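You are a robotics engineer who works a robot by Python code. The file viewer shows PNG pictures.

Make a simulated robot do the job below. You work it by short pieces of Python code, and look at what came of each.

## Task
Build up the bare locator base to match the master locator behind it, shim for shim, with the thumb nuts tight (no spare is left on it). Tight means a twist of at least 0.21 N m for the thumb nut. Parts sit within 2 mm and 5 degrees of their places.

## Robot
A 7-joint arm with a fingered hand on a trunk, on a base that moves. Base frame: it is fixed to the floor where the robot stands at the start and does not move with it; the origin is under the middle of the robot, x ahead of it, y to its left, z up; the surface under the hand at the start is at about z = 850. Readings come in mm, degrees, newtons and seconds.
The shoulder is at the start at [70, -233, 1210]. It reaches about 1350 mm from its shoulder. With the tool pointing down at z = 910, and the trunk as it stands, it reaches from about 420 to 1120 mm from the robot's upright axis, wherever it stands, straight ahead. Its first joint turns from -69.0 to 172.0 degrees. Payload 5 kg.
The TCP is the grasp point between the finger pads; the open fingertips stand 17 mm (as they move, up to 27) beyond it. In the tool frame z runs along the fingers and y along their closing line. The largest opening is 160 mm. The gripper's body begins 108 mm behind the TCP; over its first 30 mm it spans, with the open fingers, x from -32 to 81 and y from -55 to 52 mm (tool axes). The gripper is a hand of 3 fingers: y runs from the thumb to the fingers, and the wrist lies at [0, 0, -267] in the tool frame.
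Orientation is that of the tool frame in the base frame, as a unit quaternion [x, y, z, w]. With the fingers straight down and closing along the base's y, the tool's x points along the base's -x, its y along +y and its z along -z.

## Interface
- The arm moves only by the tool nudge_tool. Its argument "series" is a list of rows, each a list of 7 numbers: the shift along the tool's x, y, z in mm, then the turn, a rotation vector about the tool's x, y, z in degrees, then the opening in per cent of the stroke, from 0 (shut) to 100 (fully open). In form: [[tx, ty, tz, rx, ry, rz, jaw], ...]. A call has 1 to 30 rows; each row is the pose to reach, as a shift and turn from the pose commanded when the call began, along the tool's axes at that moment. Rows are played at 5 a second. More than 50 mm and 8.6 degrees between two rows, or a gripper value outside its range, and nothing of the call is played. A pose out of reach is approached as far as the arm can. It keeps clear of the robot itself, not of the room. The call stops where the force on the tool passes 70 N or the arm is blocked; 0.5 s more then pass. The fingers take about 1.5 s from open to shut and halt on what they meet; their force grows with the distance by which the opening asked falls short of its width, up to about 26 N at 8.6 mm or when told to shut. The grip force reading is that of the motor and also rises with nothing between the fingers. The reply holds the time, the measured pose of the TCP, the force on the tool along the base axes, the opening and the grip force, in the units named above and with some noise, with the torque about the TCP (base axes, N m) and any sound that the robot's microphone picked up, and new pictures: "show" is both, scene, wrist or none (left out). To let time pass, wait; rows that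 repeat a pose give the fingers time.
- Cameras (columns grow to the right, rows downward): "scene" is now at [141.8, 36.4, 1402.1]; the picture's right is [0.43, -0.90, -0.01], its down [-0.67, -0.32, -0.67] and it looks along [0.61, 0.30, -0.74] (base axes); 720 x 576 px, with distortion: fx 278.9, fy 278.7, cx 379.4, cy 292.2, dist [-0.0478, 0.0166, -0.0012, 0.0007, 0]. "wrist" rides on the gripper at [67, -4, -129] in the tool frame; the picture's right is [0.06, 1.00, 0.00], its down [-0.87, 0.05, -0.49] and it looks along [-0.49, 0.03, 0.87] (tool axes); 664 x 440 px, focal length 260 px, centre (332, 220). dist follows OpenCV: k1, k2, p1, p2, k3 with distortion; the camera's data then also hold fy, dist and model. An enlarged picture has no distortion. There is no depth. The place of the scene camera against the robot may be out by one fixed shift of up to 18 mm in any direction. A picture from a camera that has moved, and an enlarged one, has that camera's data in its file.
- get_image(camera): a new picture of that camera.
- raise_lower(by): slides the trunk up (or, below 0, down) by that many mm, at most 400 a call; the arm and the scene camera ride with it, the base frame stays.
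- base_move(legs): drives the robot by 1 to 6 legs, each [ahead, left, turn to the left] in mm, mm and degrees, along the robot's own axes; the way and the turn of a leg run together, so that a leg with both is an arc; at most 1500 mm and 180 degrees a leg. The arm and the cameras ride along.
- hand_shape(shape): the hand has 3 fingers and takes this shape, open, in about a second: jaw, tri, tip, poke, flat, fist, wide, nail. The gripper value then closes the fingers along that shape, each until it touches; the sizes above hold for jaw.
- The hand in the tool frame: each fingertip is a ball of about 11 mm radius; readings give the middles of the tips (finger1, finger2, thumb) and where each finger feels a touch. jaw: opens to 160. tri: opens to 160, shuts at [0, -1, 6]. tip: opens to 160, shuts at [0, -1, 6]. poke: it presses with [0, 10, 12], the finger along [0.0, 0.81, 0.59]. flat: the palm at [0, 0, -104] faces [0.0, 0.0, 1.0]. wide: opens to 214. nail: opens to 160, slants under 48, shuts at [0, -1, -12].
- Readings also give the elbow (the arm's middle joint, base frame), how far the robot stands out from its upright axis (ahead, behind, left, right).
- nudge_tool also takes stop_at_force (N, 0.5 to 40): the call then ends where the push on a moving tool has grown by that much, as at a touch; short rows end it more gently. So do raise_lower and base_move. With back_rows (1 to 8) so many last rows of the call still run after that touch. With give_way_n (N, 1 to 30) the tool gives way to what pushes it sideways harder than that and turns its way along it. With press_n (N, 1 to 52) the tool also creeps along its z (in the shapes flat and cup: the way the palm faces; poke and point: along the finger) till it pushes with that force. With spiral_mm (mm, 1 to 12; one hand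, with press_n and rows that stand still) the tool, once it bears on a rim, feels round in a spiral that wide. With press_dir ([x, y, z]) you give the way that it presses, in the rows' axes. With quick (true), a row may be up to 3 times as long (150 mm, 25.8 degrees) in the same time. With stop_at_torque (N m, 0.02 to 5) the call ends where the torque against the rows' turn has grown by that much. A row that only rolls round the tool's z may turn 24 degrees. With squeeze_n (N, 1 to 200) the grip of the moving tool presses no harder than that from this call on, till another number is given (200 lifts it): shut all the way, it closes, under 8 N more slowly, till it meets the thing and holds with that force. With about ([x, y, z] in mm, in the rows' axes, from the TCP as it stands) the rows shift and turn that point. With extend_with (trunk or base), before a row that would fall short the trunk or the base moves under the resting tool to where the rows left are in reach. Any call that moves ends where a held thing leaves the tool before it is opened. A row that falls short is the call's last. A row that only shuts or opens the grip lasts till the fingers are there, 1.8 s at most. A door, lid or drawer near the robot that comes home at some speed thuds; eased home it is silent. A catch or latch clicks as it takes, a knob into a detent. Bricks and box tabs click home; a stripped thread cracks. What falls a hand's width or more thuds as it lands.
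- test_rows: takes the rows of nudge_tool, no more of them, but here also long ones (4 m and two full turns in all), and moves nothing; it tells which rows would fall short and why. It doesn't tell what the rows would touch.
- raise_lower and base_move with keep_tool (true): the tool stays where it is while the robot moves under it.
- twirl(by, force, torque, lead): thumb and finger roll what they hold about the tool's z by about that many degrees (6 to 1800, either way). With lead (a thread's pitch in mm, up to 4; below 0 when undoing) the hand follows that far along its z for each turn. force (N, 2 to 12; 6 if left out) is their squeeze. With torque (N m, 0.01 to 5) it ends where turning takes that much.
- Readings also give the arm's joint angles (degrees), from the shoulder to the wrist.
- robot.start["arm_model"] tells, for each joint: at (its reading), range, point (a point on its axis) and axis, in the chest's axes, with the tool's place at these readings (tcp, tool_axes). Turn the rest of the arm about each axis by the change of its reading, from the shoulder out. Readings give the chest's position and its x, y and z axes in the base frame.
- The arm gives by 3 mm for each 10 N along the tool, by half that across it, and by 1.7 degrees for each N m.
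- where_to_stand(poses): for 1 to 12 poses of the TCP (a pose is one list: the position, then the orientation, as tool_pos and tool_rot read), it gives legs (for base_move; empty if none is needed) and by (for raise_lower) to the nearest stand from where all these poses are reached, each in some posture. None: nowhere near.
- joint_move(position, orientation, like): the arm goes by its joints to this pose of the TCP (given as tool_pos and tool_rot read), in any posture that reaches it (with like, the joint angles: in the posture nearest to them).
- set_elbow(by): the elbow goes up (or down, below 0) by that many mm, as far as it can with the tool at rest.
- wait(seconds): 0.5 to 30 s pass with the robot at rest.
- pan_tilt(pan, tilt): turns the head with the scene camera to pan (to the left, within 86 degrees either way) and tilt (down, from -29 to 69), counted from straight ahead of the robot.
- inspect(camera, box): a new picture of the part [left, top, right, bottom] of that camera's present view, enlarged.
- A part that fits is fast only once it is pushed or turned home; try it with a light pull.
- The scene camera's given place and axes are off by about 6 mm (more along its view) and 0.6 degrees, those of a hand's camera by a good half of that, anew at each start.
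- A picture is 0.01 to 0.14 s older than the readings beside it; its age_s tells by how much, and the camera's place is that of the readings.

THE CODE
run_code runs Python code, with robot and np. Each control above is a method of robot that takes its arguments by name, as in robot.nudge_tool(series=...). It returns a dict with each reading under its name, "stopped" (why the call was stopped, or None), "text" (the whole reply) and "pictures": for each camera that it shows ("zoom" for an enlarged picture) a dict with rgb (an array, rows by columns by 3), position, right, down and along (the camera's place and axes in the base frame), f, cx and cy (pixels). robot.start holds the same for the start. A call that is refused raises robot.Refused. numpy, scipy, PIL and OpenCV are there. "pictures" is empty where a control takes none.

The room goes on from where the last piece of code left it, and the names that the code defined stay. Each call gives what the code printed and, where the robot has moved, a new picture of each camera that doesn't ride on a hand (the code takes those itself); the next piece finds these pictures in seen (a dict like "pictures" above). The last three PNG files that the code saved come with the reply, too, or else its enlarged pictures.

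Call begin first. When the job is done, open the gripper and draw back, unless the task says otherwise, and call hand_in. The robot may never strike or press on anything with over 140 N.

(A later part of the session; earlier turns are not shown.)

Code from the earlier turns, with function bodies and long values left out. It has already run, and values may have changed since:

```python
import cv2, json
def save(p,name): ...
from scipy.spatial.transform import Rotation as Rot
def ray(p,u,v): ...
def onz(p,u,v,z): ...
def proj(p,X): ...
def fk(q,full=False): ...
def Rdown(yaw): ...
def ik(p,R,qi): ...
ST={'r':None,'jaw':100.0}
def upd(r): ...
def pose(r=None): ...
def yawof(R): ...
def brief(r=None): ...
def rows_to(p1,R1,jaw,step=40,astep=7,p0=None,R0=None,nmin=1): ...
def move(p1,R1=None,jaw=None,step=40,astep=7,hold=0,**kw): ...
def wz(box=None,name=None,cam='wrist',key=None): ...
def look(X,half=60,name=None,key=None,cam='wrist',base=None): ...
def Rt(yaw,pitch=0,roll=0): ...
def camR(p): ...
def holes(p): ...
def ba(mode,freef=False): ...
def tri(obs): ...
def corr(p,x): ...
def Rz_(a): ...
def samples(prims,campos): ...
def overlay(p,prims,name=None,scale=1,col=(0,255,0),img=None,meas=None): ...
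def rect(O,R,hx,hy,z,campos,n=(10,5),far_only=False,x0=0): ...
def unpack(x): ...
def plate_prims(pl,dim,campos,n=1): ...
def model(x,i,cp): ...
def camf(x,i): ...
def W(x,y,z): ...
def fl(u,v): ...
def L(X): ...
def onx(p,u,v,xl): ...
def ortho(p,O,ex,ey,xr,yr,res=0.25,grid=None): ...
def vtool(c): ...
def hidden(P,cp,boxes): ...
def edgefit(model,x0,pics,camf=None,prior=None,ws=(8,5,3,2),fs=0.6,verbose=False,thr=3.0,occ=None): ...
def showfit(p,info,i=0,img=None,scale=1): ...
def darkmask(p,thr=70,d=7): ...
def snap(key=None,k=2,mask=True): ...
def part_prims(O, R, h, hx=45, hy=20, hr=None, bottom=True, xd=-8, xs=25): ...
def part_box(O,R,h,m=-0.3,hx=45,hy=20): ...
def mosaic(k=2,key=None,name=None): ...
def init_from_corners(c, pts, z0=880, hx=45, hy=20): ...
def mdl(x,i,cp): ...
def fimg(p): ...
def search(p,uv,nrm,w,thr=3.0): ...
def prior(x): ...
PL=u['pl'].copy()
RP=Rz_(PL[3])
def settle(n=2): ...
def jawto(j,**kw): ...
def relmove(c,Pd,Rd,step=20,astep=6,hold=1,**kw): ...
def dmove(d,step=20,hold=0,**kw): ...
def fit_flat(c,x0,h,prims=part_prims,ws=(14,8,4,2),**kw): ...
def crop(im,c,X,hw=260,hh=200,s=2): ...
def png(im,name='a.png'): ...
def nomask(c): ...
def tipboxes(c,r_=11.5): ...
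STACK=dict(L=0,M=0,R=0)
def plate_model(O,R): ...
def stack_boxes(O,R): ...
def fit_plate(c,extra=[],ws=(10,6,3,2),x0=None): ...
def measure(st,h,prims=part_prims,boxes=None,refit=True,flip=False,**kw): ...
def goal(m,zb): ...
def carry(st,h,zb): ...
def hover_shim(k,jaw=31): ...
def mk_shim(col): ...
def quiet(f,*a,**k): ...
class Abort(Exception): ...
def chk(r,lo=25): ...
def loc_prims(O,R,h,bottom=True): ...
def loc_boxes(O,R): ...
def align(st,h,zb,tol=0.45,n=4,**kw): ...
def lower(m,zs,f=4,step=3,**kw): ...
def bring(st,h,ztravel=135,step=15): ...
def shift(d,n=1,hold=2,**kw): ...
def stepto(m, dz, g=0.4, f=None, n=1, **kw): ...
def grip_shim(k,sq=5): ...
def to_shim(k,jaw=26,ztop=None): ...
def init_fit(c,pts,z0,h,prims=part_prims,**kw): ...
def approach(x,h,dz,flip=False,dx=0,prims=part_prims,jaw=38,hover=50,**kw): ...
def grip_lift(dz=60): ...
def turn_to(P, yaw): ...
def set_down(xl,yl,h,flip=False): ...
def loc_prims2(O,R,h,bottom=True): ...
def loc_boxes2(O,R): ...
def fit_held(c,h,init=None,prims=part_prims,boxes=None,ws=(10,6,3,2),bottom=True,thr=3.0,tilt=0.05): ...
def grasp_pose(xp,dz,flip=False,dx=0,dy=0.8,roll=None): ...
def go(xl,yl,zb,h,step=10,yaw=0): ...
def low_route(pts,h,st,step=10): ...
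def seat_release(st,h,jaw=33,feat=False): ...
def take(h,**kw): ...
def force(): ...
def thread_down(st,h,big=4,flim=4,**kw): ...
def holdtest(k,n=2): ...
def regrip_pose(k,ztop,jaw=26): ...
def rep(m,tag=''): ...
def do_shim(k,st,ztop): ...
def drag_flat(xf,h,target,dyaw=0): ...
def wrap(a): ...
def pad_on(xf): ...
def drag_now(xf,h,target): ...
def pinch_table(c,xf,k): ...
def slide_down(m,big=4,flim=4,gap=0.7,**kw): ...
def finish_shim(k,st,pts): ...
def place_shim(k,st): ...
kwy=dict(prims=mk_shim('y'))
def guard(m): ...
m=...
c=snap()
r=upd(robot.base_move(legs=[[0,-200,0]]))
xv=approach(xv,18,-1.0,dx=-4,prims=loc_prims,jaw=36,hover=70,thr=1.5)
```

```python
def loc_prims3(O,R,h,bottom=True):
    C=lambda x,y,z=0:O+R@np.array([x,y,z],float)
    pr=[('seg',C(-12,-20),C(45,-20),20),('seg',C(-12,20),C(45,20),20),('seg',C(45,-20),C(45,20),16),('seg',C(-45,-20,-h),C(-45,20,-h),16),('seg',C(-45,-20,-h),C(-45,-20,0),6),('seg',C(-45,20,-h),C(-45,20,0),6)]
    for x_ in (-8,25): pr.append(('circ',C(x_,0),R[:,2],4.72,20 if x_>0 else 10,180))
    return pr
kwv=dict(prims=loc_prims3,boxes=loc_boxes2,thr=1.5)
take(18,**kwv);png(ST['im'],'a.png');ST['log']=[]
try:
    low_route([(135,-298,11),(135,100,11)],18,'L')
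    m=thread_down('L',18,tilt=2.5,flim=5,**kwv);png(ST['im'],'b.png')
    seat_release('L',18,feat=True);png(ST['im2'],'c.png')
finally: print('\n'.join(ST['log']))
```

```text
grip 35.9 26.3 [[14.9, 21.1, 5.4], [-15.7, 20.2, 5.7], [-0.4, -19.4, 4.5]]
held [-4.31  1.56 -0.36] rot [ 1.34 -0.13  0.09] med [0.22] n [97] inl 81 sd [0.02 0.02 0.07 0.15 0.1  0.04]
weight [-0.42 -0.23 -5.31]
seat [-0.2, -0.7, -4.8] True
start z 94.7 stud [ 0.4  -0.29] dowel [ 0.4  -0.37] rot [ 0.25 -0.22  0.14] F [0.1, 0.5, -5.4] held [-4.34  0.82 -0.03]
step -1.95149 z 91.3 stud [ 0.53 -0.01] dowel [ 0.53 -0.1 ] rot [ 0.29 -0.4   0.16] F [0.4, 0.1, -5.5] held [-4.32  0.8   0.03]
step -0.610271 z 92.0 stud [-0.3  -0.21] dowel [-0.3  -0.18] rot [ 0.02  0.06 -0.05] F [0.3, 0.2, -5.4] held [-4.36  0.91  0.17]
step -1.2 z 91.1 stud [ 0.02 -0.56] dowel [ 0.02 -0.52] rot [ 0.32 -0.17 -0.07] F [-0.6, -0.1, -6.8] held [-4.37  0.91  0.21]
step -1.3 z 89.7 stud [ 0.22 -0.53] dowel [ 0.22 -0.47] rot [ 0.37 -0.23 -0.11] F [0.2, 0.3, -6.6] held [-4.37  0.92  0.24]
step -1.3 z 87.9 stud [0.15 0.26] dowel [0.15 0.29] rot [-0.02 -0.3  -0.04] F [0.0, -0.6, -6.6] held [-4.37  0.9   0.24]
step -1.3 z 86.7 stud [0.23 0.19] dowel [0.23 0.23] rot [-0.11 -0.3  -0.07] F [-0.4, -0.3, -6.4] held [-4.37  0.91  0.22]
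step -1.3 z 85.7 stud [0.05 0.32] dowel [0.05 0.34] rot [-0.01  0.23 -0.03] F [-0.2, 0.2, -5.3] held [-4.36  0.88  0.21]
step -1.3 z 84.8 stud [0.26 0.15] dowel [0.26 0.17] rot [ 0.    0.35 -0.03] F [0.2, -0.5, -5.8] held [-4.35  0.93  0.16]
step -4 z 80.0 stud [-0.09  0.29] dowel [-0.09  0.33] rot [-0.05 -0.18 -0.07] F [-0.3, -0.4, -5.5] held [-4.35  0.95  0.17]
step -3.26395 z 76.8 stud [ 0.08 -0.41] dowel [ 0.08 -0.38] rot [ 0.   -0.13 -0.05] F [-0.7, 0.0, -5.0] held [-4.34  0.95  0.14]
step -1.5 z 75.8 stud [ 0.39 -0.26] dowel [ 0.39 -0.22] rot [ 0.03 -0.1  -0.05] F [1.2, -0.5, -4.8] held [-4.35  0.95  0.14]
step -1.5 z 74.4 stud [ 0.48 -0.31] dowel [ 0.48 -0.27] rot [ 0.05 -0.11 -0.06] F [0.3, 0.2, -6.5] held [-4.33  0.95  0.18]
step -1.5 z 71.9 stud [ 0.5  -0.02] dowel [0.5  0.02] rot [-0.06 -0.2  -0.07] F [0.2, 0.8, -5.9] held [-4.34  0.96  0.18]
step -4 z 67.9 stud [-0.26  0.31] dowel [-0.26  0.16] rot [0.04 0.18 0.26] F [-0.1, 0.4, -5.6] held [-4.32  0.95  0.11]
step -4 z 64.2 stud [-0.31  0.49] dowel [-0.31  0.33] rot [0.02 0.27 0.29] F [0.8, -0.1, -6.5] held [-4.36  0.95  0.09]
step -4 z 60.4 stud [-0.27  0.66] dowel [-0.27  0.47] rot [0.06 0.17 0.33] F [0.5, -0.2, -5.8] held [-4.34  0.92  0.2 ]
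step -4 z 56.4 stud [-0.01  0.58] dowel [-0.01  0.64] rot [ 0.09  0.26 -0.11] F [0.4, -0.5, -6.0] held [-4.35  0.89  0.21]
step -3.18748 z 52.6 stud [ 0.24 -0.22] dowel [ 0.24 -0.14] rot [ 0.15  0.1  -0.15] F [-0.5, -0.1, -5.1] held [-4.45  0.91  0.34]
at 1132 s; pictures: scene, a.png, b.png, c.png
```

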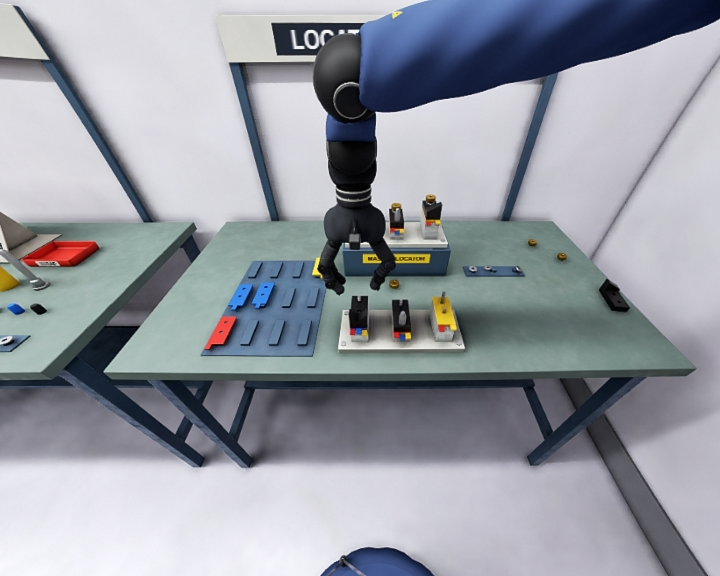

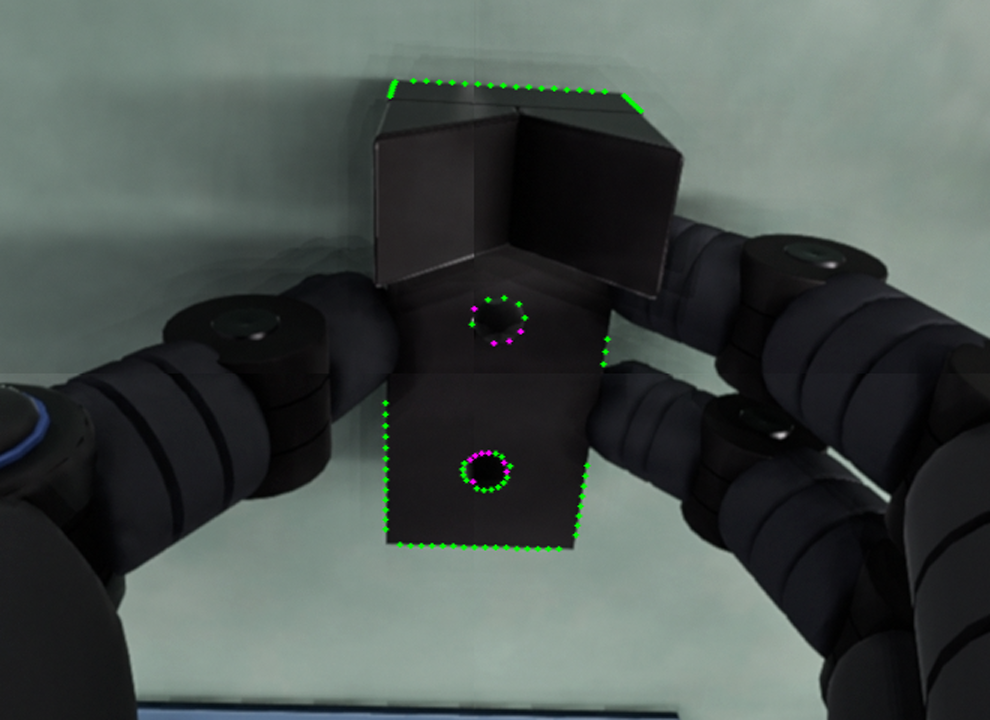

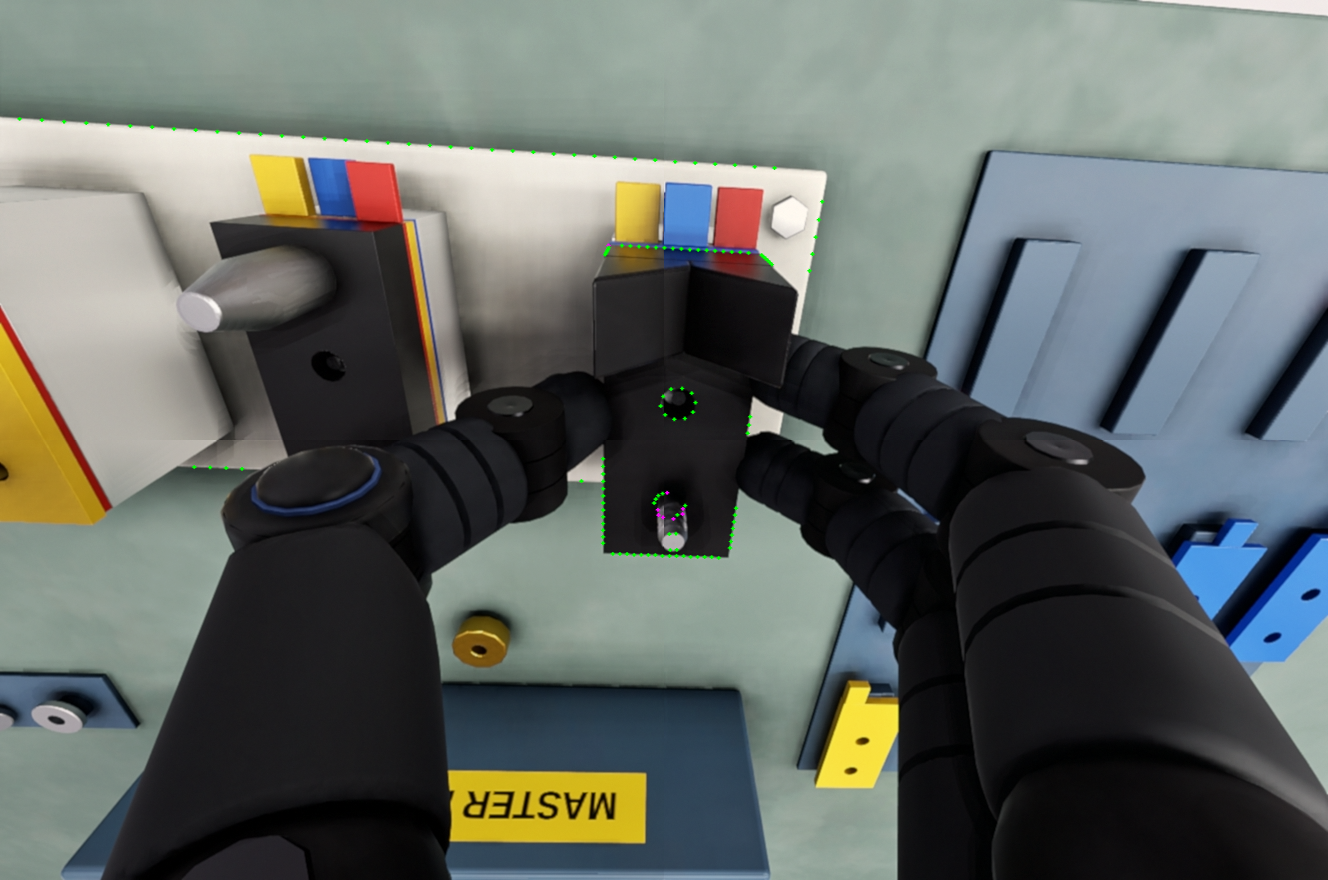

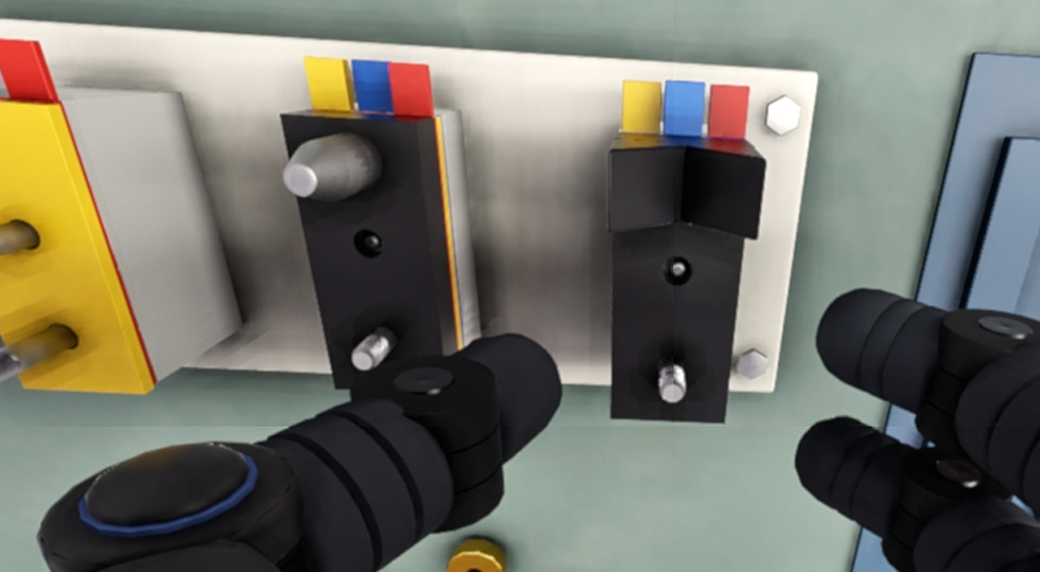

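```python
s0=wz(cam='scene')
for uv in ((600,420),(690,540),(660,500)): print('wall foot',L(onz(s0,*uv,0)))
print('table corner',L(onz(s0,695,368,850)),'ramp',L(onz(s0,614,295,869)),'nuts',L(onz(s0,532,242,868)),L(onz(s0,561,256,868)))
r=ST['r'];CP=np.array(r['chest position']);CA=np.array(r['chest axes']).T;print('robot local',L(CP))
def posture(Pw,Rw):
    q,e,m_=ik(CA.T@(Pw-CP),CA.T@Rw,np.array(ST['r']['joint angles']));el=CP+CA@fk(q,True)[2][3]
    print(np.round(q),'err %.1f margin %.0f'%(e,m_),'elbow',L(el))
for p_ in ((100,-630,150),(100,-630,0),(410,-520,0),(330,-590,0),(230,-380,0)): posture(W(*p_),Rt(10.6))
```

```text
wall foot [   86.75 -1068.47  -866.74]
wall foot [ -365.24 -1130.92  -866.74]
wall foot [ -245.91 -1117.88  -866.74]
table corner [-140.83 -685.91  -16.74] ramp [  92.56 -633.19    2.26] nuts [ 381.92 -512.43    1.26] [ 292.17 -575.91    1.26]
robot local [-630.37   60.89  340.06]
[ 135.   58. -142.   81.  -81.   24.   14.] err 0.0 margin 3 elbow [-330.61 -635.99  545.46]
[ 117.   63. -130.   83.  -76.   14.   16.] err 0.0 margin 8 elbow [-319.18 -662.22  446.18]
[  96.   20. -147.   20.  -70.   53.    7.] err 21.2 margin 0 elbow [ -36.34 -348.02  367.87]
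[ 101.   31. -136.   33.  -74.   39.    2.] err 0.0 margin 10 elbow [ -84.47 -447.19  407.24]
[ 111.   42. -126.   81.  -71.   19.   36.] err 0.0 margin 13 elbow [-157.83 -527.91  477.79]
at 1132 s; pictures: none, as the robot has not moved
```

```python
move(W(0,0,170),Rt(10.6))
r=upd(robot.base_move(legs=[[40,-100,0]]));print(r['stopped'],r['robot x, y, heading'],L(pose()[0]))
move(W(90,-400,160),Rt(10.6),jaw=60);move(W(110,-590,120),Rt(10.6),hold=2);brief();print(ST['r']['joint angles'])
c=snap('right0');png(c['rgb'])
```

```text
None [-165.7, -2.5, 9.6] [  39.59 -100.84  169.26]
t=1138 pos [ 629.3 -417.4  984.6] yaw 10.7 z-axis [-0.003, -0.008, -1.0] F [0.6, -0.9, 0.4] open 95.2 gf 0.1 stop None
[134.2, 58.4, -136.4, 100.7, -79.6, 19.2, 34.1]
at 1138 s; pictures: scene, a.png
```

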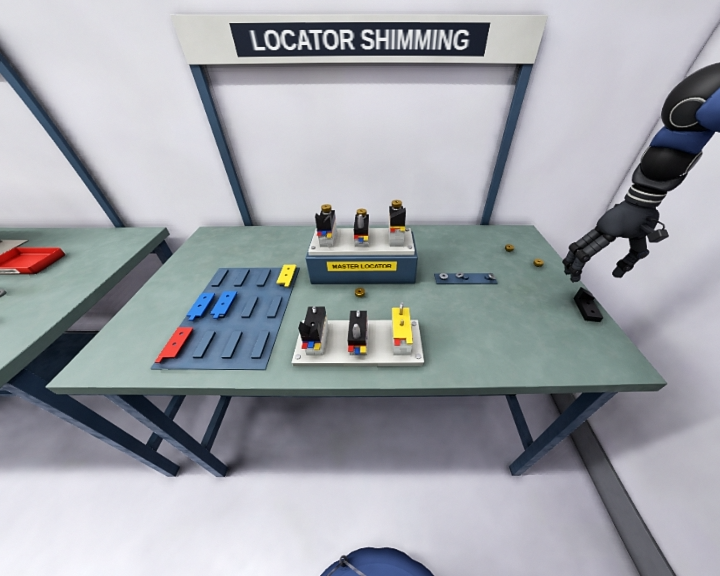

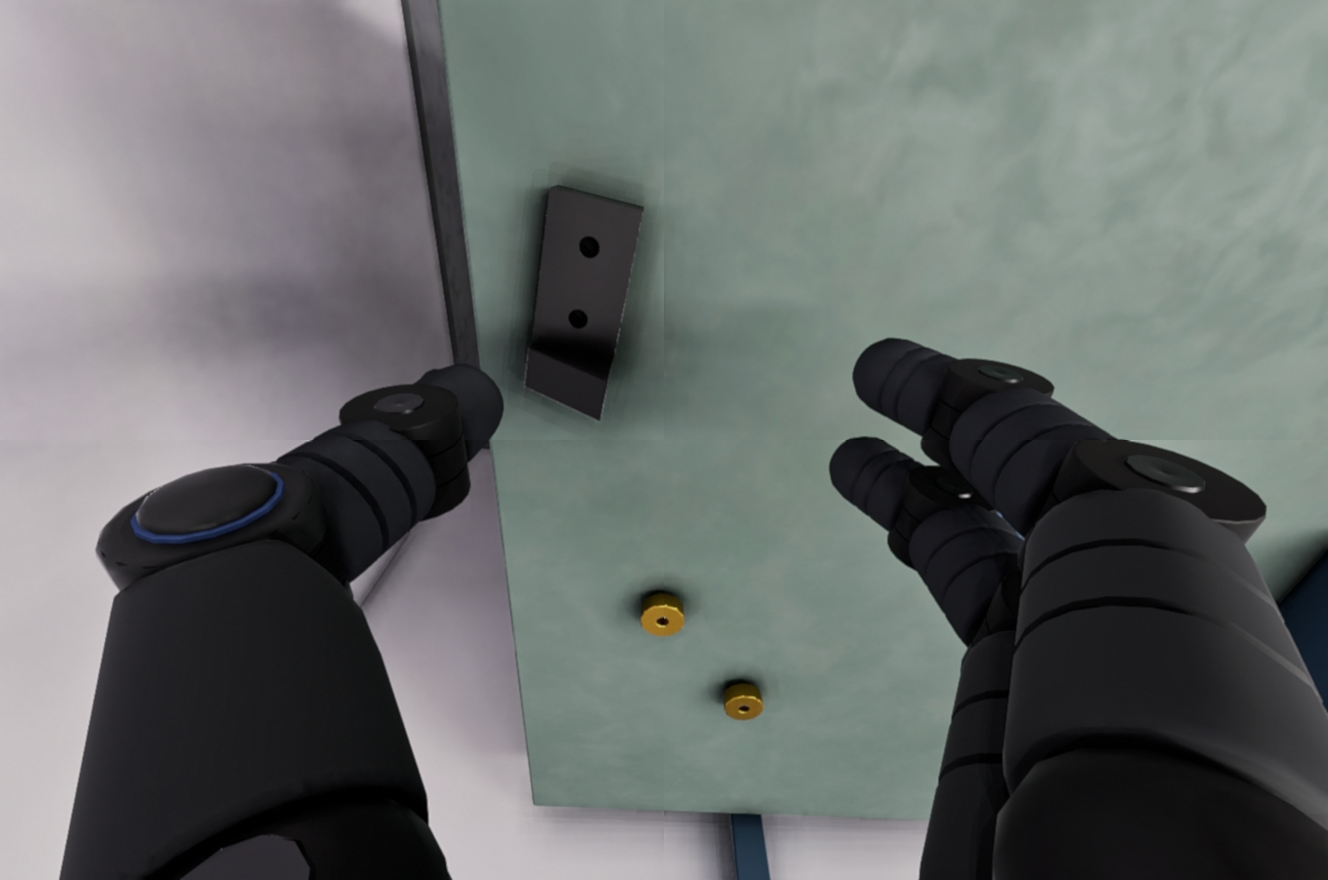

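```python
xw=init_fit(c,[None,(643,208),(549,189),None,(578,319),(589,247)],869,18,loc_prims,thr=1.5)
NUT={'3':onz(c,662,621,869.5),'2':onz(c,744,708,869.5),'1':W(175.6,7.5,3)};print({k:L(v) for k,v in NUT.items()})
xw=approach(xw,18,-1.0,flip=True,dx=-4,prims=loc_prims,jaw=36,hover=65,thr=1.5);png(ST['im'],'a.png')
r=chk(jawto(0,squeeze_n=200));print('grip',r['opening'],r.get('touch'));chk(shift([0,0,10],n=3))
zt=L(pose()[0])[2];chk(move(W(80,-330,zt),step=12));brief()
```

```text
local [ 110.78 -632.1     1.86] yaw 170.1 height 17.9 [0.18] [100]
{'3': array([ 319.64, -581.8 ,    2.76]), '2': array([ 409.02, -514.75,    2.76]), '1': array([175.6,   7.5,   3. ])}
part [ 637.32 -458.97  868.91  180.67] med [0.15] n [100] inl 92
part [ 637.75 -459.94  869.99  180.69] med [0.34] n [97] inl 64
part [ 637.78 -458.51  868.29  180.7 ] med [0.29] n [99] inl 72
part in tool [ 3.26  1.75 -0.46] 179.97 [-1.0, 0.6, 0.3]
grip 36.8 [[15.4, 20.4, 6.0], [-14.4, 20.9, 6.4], [-0.4, -19.9, 5.4]]
t=1153 pos [ 552.1 -164.6  878.1] yaw 0.6 z-axis [-0.008, 0.022, -1.0] F [0.0, 0.2, -5.9] open 36.1 gf 26.7 stop None
at 1153 s; pictures: scene, a.png
```

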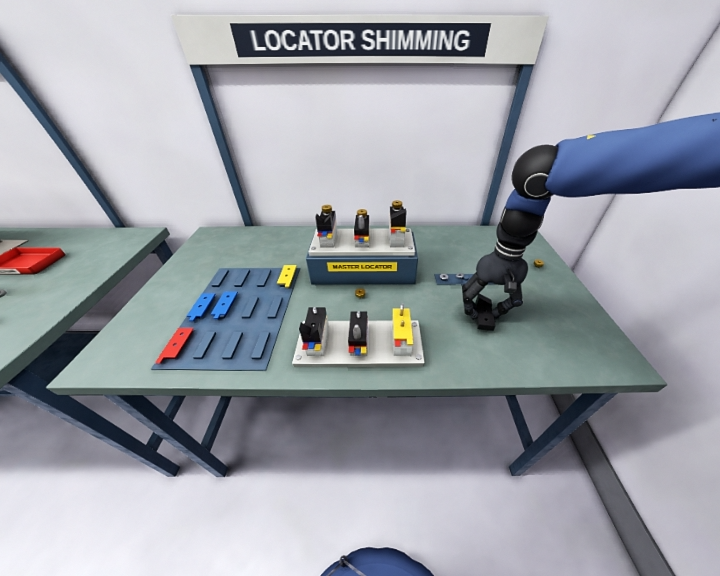

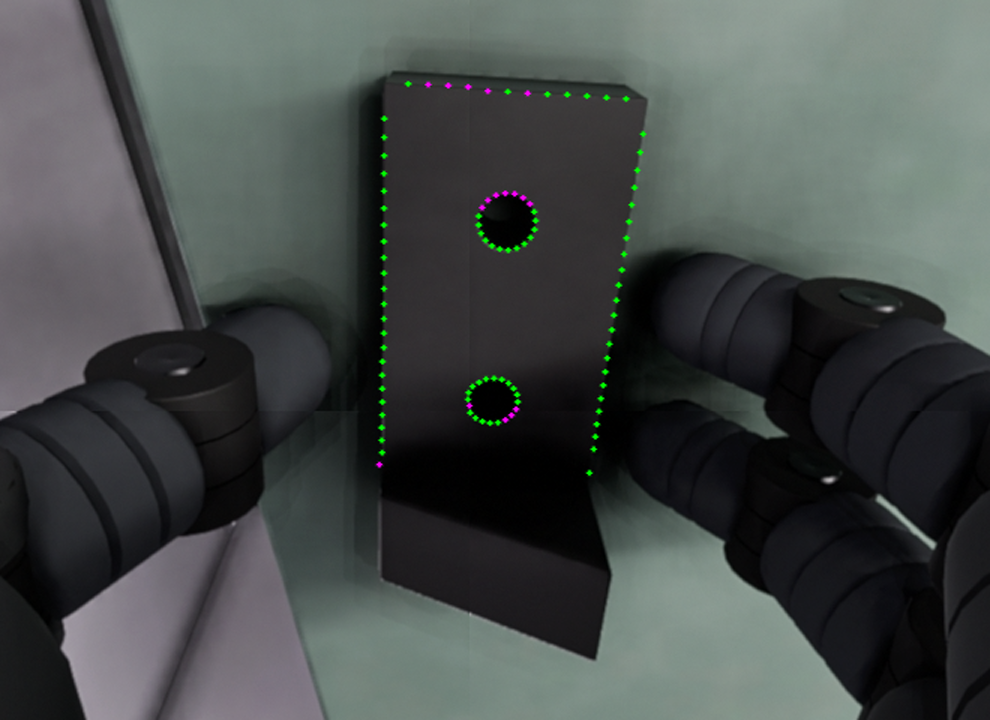

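```python
xw=set_down(80,-330,18,flip=True);turn_to(W(80,-330,125),PL[3])
xw=approach(xw,18,-1.0,dx=-4,prims=loc_prims,jaw=36,hover=70,thr=1.5);png(ST['im'],'a.png')
take(18,**kwv);png(ST['im'],'b.png')
```

```text
set down [  79.51 -330.95    2.46] [0.1, 0.5, -4.3] True
part [ 559.05 -165.6   869.24   11.  ] med [0.25] n [100] inl 87
part [ 558.12 -165.58  870.51   11.02] med [0.36] n [89] inl 70
STOP: stopped in row 4: the force on the tool changed by as much as was asked; the commanded pose now lies on the row's line, as far along as the tool got
part [ 558.06 -165.31  870.11   11.06] med [0.32] n [92] inl 71
part in tool [-3.96  0.43 -0.85] -0.13 [0.3, 0.7, 1.9]
grip 36.0 25.9 [[15.3, 20.8, 6.1], [-16.1, 20.5, 6.4], [-0.4, -21.4, 6.2]]
held [-4.24  1.01 -0.45] rot [ 1.63 -0.52  0.2 ] med [0.19] n [95] inl 88 sd [0.02 0.02 0.06 0.15 0.09 0.04]
weight [ 0.17  0.03 -6.11]
at 1183 s; pictures: scene, a.png, b.png
```

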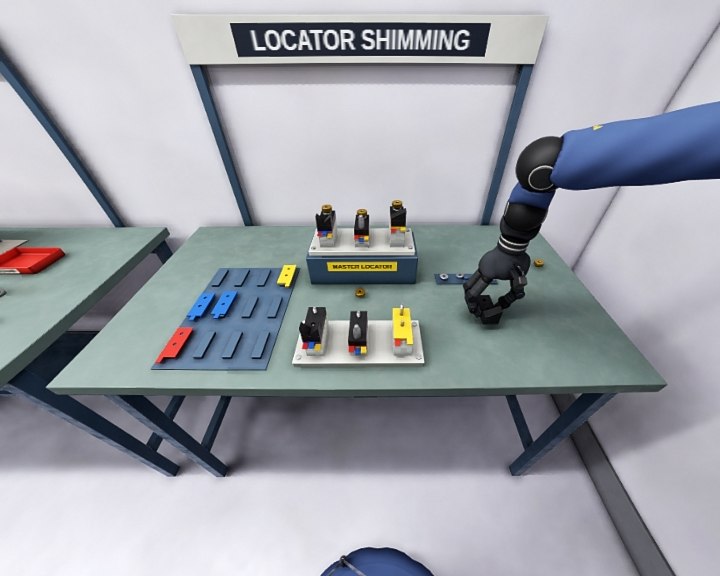

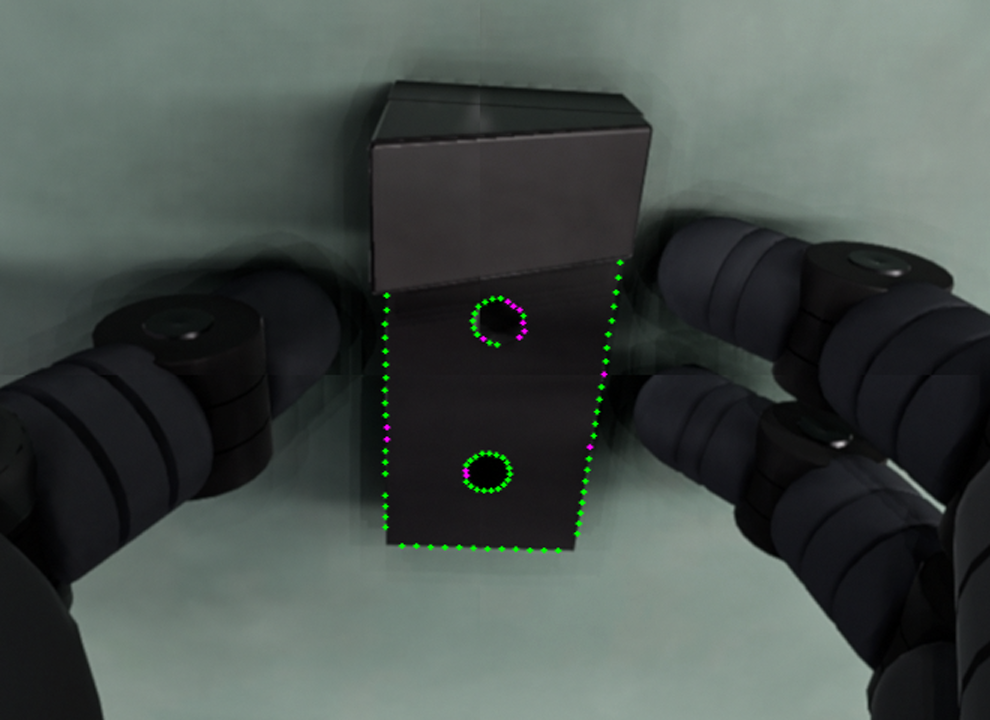

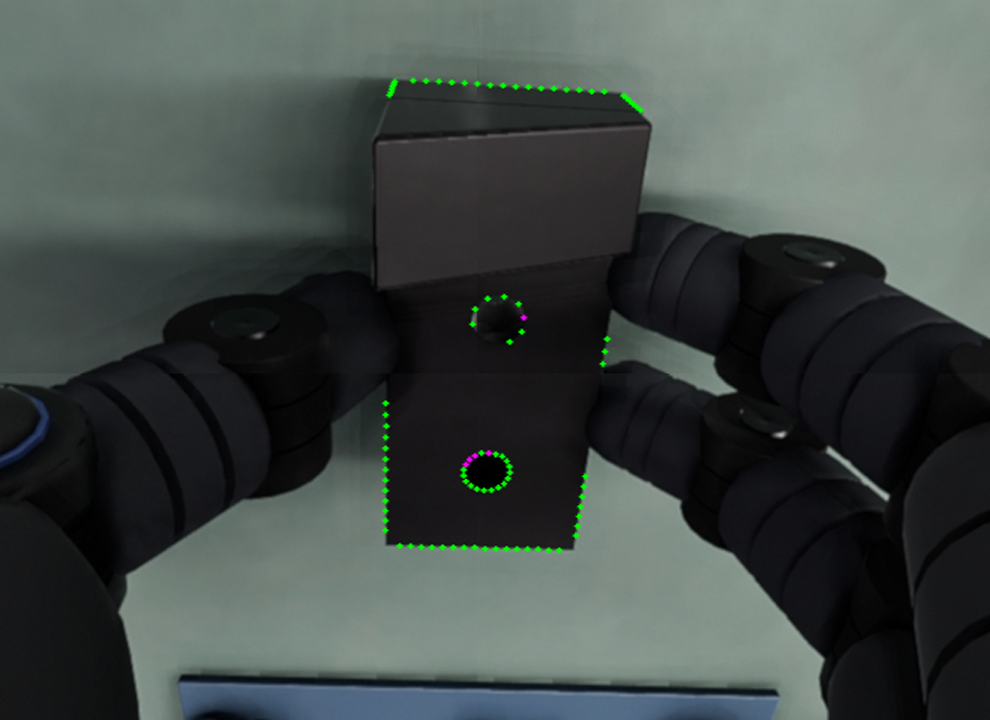

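```python
ST['log']=[]
try:
    low_route([(135,-280,5),(135,-100,5)],18,'R')
    m=thread_down('R',18,tilt=2.5,flim=5,**kwv);png(ST['im'],'b.png')
    seat_release('R',18,feat=True);png(ST['im2'],'c.png')
finally: print('\n'.join(ST['log']))
```

```text
seat [0.1, 0.4, -4.9] True
start z 108.6 stud [-1.9   0.48] dowel [-1.9   0.64] rot [-0.17 -0.12 -0.29] F [0.1, -0.7, -5.9] held [-4.28  0.37 -0.06]
step -3.94174 z 104.6 stud [-0.08  0.23] dowel [-0.08  0.1 ] rot [-0.04 -0.13  0.22] F [0.3, 0.3, -5.6] held [-4.26  0.36 -0.01]
step -1.2 z 103.7 stud [-0.04  0.42] dowel [-0.04  0.29] rot [ 0.03 -0.19  0.22] F [0.0, 0.2, -6.5] held [-4.26  0.35  0.02]
step -1.3 z 101.4 stud [-0.04  1.06] dowel [-0.04  1.22] rot [ 0.19 -0.21 -0.28] F [0.6, 0.7, -6.7] held [-4.26  0.35  0.04]
step -1.3 z 100.4 stud [0.18 0.15] dowel [0.18 0.31] rot [ 0.22 -0.25 -0.27] F [0.2, 0.7, -6.1] held [-4.26  0.35  0.04]
step -1.3 z 99.0 stud [0.45 0.24] dowel [0.46 0.12] rot [ 0.25 -0.22  0.21] F [-0.7, 0.7, -6.3] held [-4.26  0.35  0.05]
step -1.3 z 97.7 stud [ 0.43 -0.04] dowel [ 0.43 -0.16] rot [ 0.36 -0.28  0.21] F [-0.4, -0.5, -6.3] held [-4.26  0.35  0.05]
step -1.3 z 96.8 stud [ 0.53 -0.08] dowel [0.53 0.07] rot [-0.16  0.31 -0.25] F [-0.5, -0.1, -6.6] held [-4.26  0.34  0.03]
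step -4 z 92.8 stud [-0.47 -0.46] dowel [-0.47 -0.32] rot [-0.13  0.27 -0.24] F [-0.4, -0.9, -6.7] held [-4.26  0.33  0.05]
step -4 z 88.8 stud [0.05 0.21] dowel [0.05 0.05] rot [-0.06 -0.19  0.27] F [0.7, -1.0, -6.1] held [-4.25  0.33  0.05]
step -1.5 z 87.3 stud [0.02 0.08] dowel [ 0.02 -0.08] rot [ 0.04 -0.21  0.27] F [0.0, 0.2, -6.5] held [-4.25  0.32  0.04]
step -1.5 z 86.1 stud [0.12 0.49] dowel [0.12 0.64] rot [ 0.15  0.14 -0.25] F [0.5, 0.0, -6.2] held [-4.23  0.22  0.11]
step -1.5 z 84.7 stud [-0.45  0.43] dowel [-0.45  0.49] rot [ 0.15 -0.06 -0.11] F [0.0, 0.3, -6.0] held [-4.24  0.24  0.04]
step -1.5 z 82.5 stud [-0.42  0.35] dowel [-0.42  0.4 ] rot [ 0.16  0.03 -0.1 ] F [-0.1, 0.3, -5.6] held [-4.23  0.24  0.07]
step -4 z 78.7 stud [-0.17 -0.52] dowel [-0.17 -0.54] rot [ 0.14 -0.02  0.04] F [-0.9, 1.8, -5.4] held [-4.23  0.28  0.08]
step -4 z 75.1 stud [ 0.07 -0.39] dowel [ 0.07 -0.41] rot [0.05 0.01 0.04] F [0.3, 0.7, -5.8] held [-4.24  0.27  0.12]
step -4 z 70.4 stud [0.42 0.48] dowel [0.42 0.51] rot [ 0.02  0.1  -0.06] F [-1.2, 0.7, -5.9] held [-4.23  0.21  0.1 ]
step -4 z 66.3 stud [ 0.27 -0.5 ] dowel [ 0.27 -0.51] rot [ 0.17 -0.02  0.01] F [0.7, 0.5, -5.5] held [-4.32  0.23  0.26]
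step -1.12397 z 65.4 stud [-0.38 -0.68] dowel [-0.38 -0.67] rot [-0.14 -0.05 -0.01] F [-0.7, 0.3, -5.6] held [-4.31  0.28  0.2 ]
at 1212 s; pictures: scene, b.png, c.png
```

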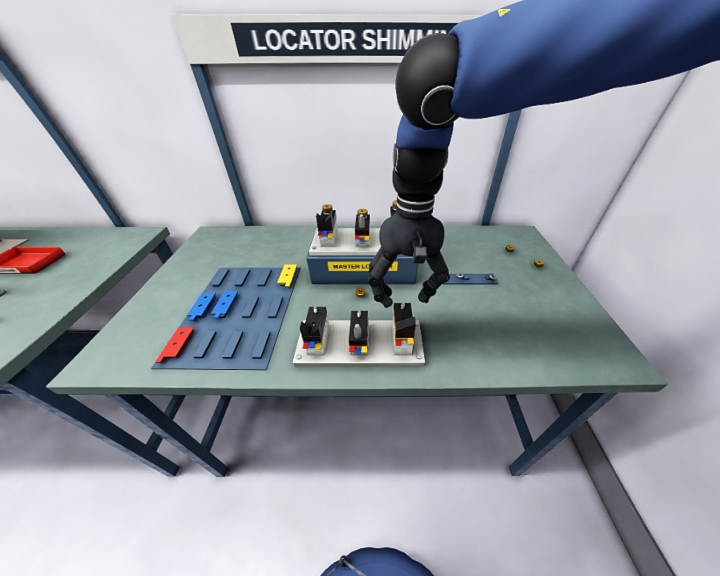

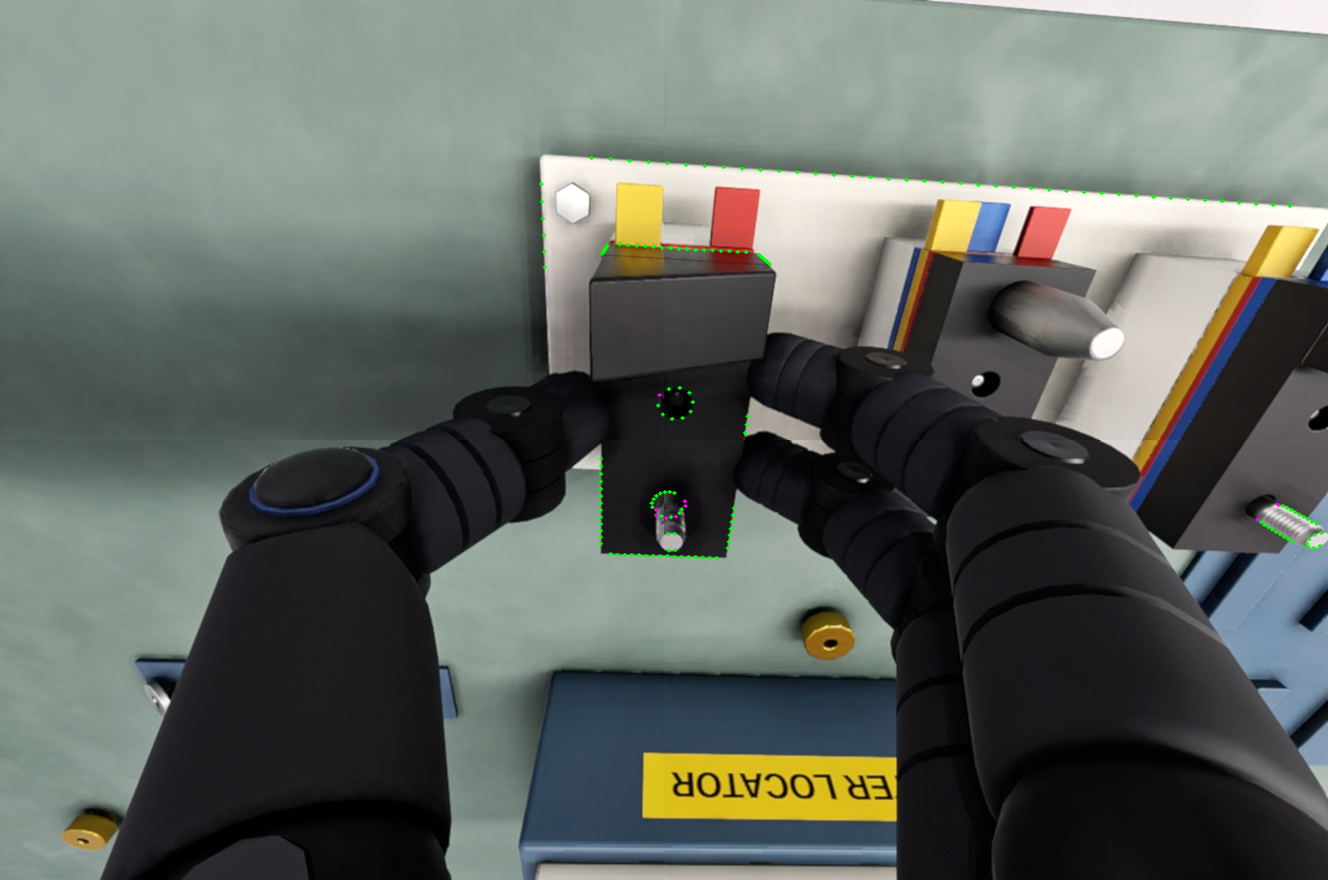

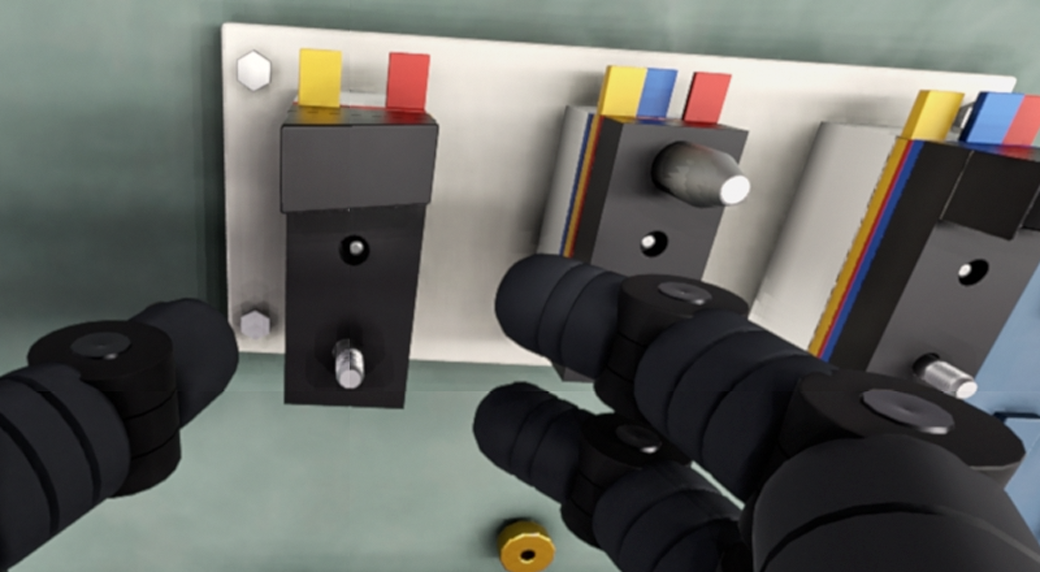

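```python
ST['roll']=0
move(W(100,-300,150),Rt(10.6),jaw=100);move(W(235,-305,70),Rt(10.6),hold=3);c=snap('wa0');png(c['rgb'],'a.png')
move(W(200,-305,40),Rt(10.6,-30),hold=3);c1=snap('wa1');png(c1['rgb'],'b.png')
```

```text
at 1218 s; pictures: scene, a.png, b.png
```

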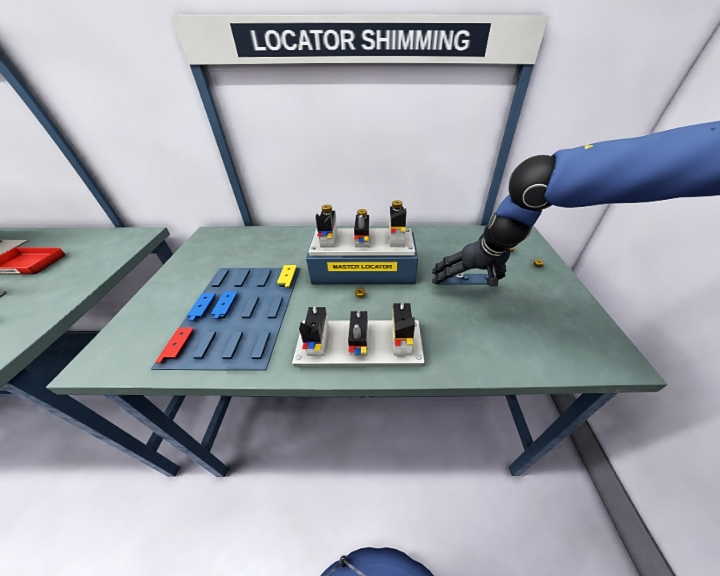

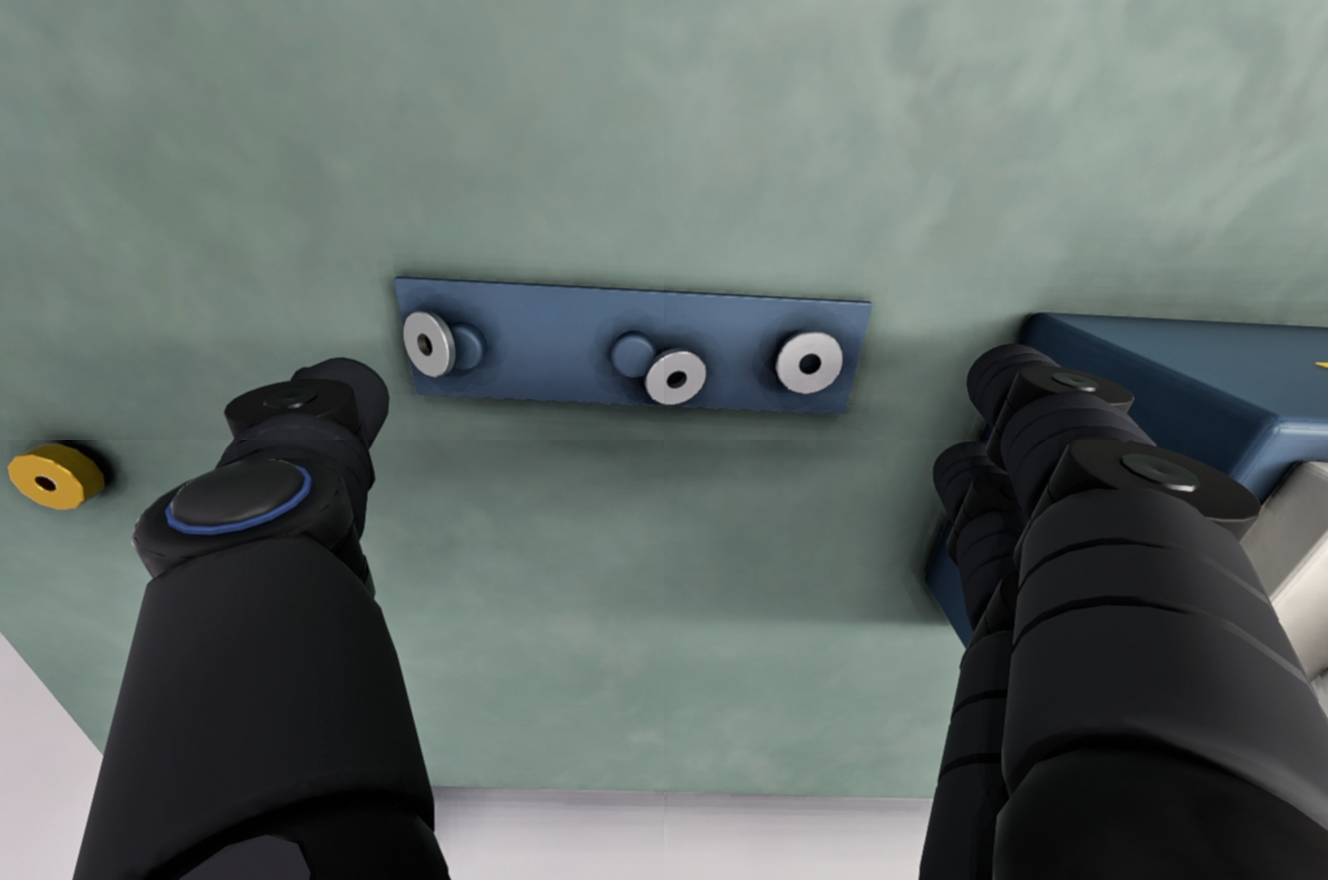

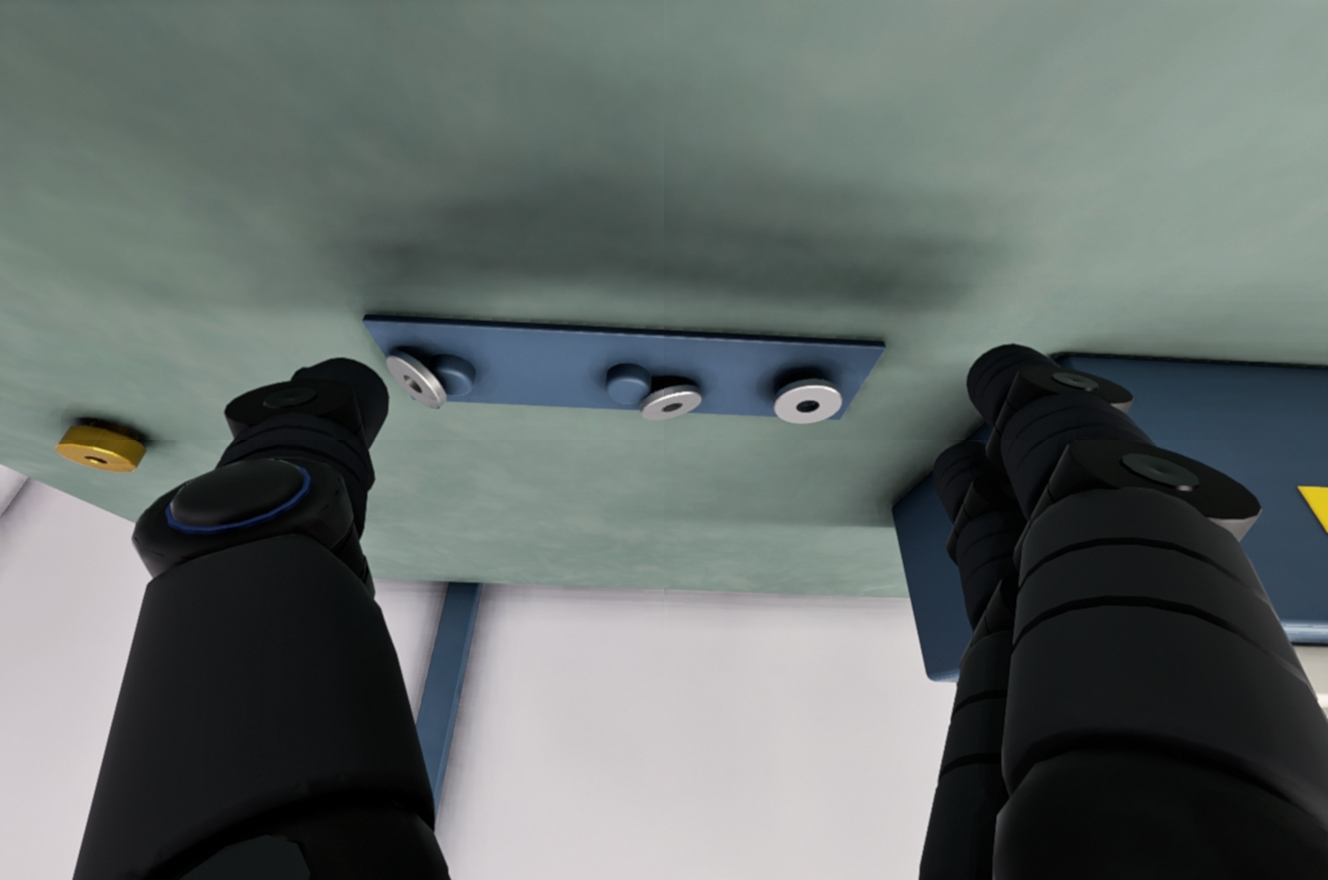

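```python
def nvec(a,b): 
    v=np.array([np.tan(np.radians(a)),np.tan(np.radians(b)),1.]);return v/np.linalg.norm(v)
def ring_prims(O,n,Ro,Ri,th=None):
    pr=[('circ',O,n,Ro,40,180),('circ',O,n,Ri,20,180)]
    return pr
WA={}
init={'1':((811,362),(808,405),(0,0)),'2':((677,378),(673,407),(22,15)),'3':((425,344),(411,384),(0,-30))}
ims=[c['rgb'].copy(),c1['rgb'].copy()]
for k,(a,b,t0) in init.items():
    X_,e=tri([(c,)+a,(c1,)+b]);print(k,L(X_),round(e,2))
    def mdl(x,i,cp): return ring_prims(x[:3]+(x[7:10] if i else 0),RP@nvec(x[3],x[4]),x[5],x[6])
    x,info=edgefit(mdl,np.r_[X_,t0,13,4.5,0,0,0],[nomask(c),nomask(c1)],prior=lambda x:x[7:10]*.6,ws=(6,4,3,2,2));WA[k]=x
    print('   ',L(x[:3]),x[3:],info['med'],info['n'])
    for i,cc in enumerate((c,c1)): showfit(cc,info,i,ims[i])
png(np.vstack([cv2.resize(ims[0][290:430,380:880],None,fx=2.6,fy=2.6),cv2.resize(ims[1][310:450,360:860],None,fx=2.6,fy=2.6)]))
for a,b in (((633,353),(628,386)),((466,345),(453,379))): print('pedestal',L(tri([(c,)+a,(c1,)+b])[0]))
for a,b in (((395,278),(363,320)),((871,303),(885,346))): print('rack corner',L(tri([(c,)+a,(c1,)+b])[0]))
print(L(onz(c,418,394,852.7)),L(onz(c,846,414,852.7)))
```

```text
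1 [ 245.73 -250.18    0.71] 0.85
    [ 246.54 -249.51    0.51] [-1.4  -0.49 12.79  4.48  0.58 -1.13 -0.36] [0.23, 0.25] [60, 60]
2 [ 256.89 -302.86   -2.96] 0.44
    [ 257.5  -302.54   -2.73] [12.96 17.05 12.76  4.44  0.9  -0.98 -0.8 ] [0.24, 0.19] [60, 60]
3 [ 246.82 -404.45   -1.27] 0.77
    [ 247.54 -403.93   -1.57] [ -4.37 -30.88  12.72   4.52  -0.07  -0.81   0.17] [0.19, 0.2] [60, 56]
pedestal [ 248.08 -321.44   -6.07]
pedestal [ 247.88 -389.69   -5.33]
rack corner [ 224.13 -416.3   -12.19]
rack corner [ 224.22 -226.36  -12.41]
[ 275.17 -416.59  -14.04] [ 274.97 -223.87  -14.04]
at 1218 s; pictures: a.png
```

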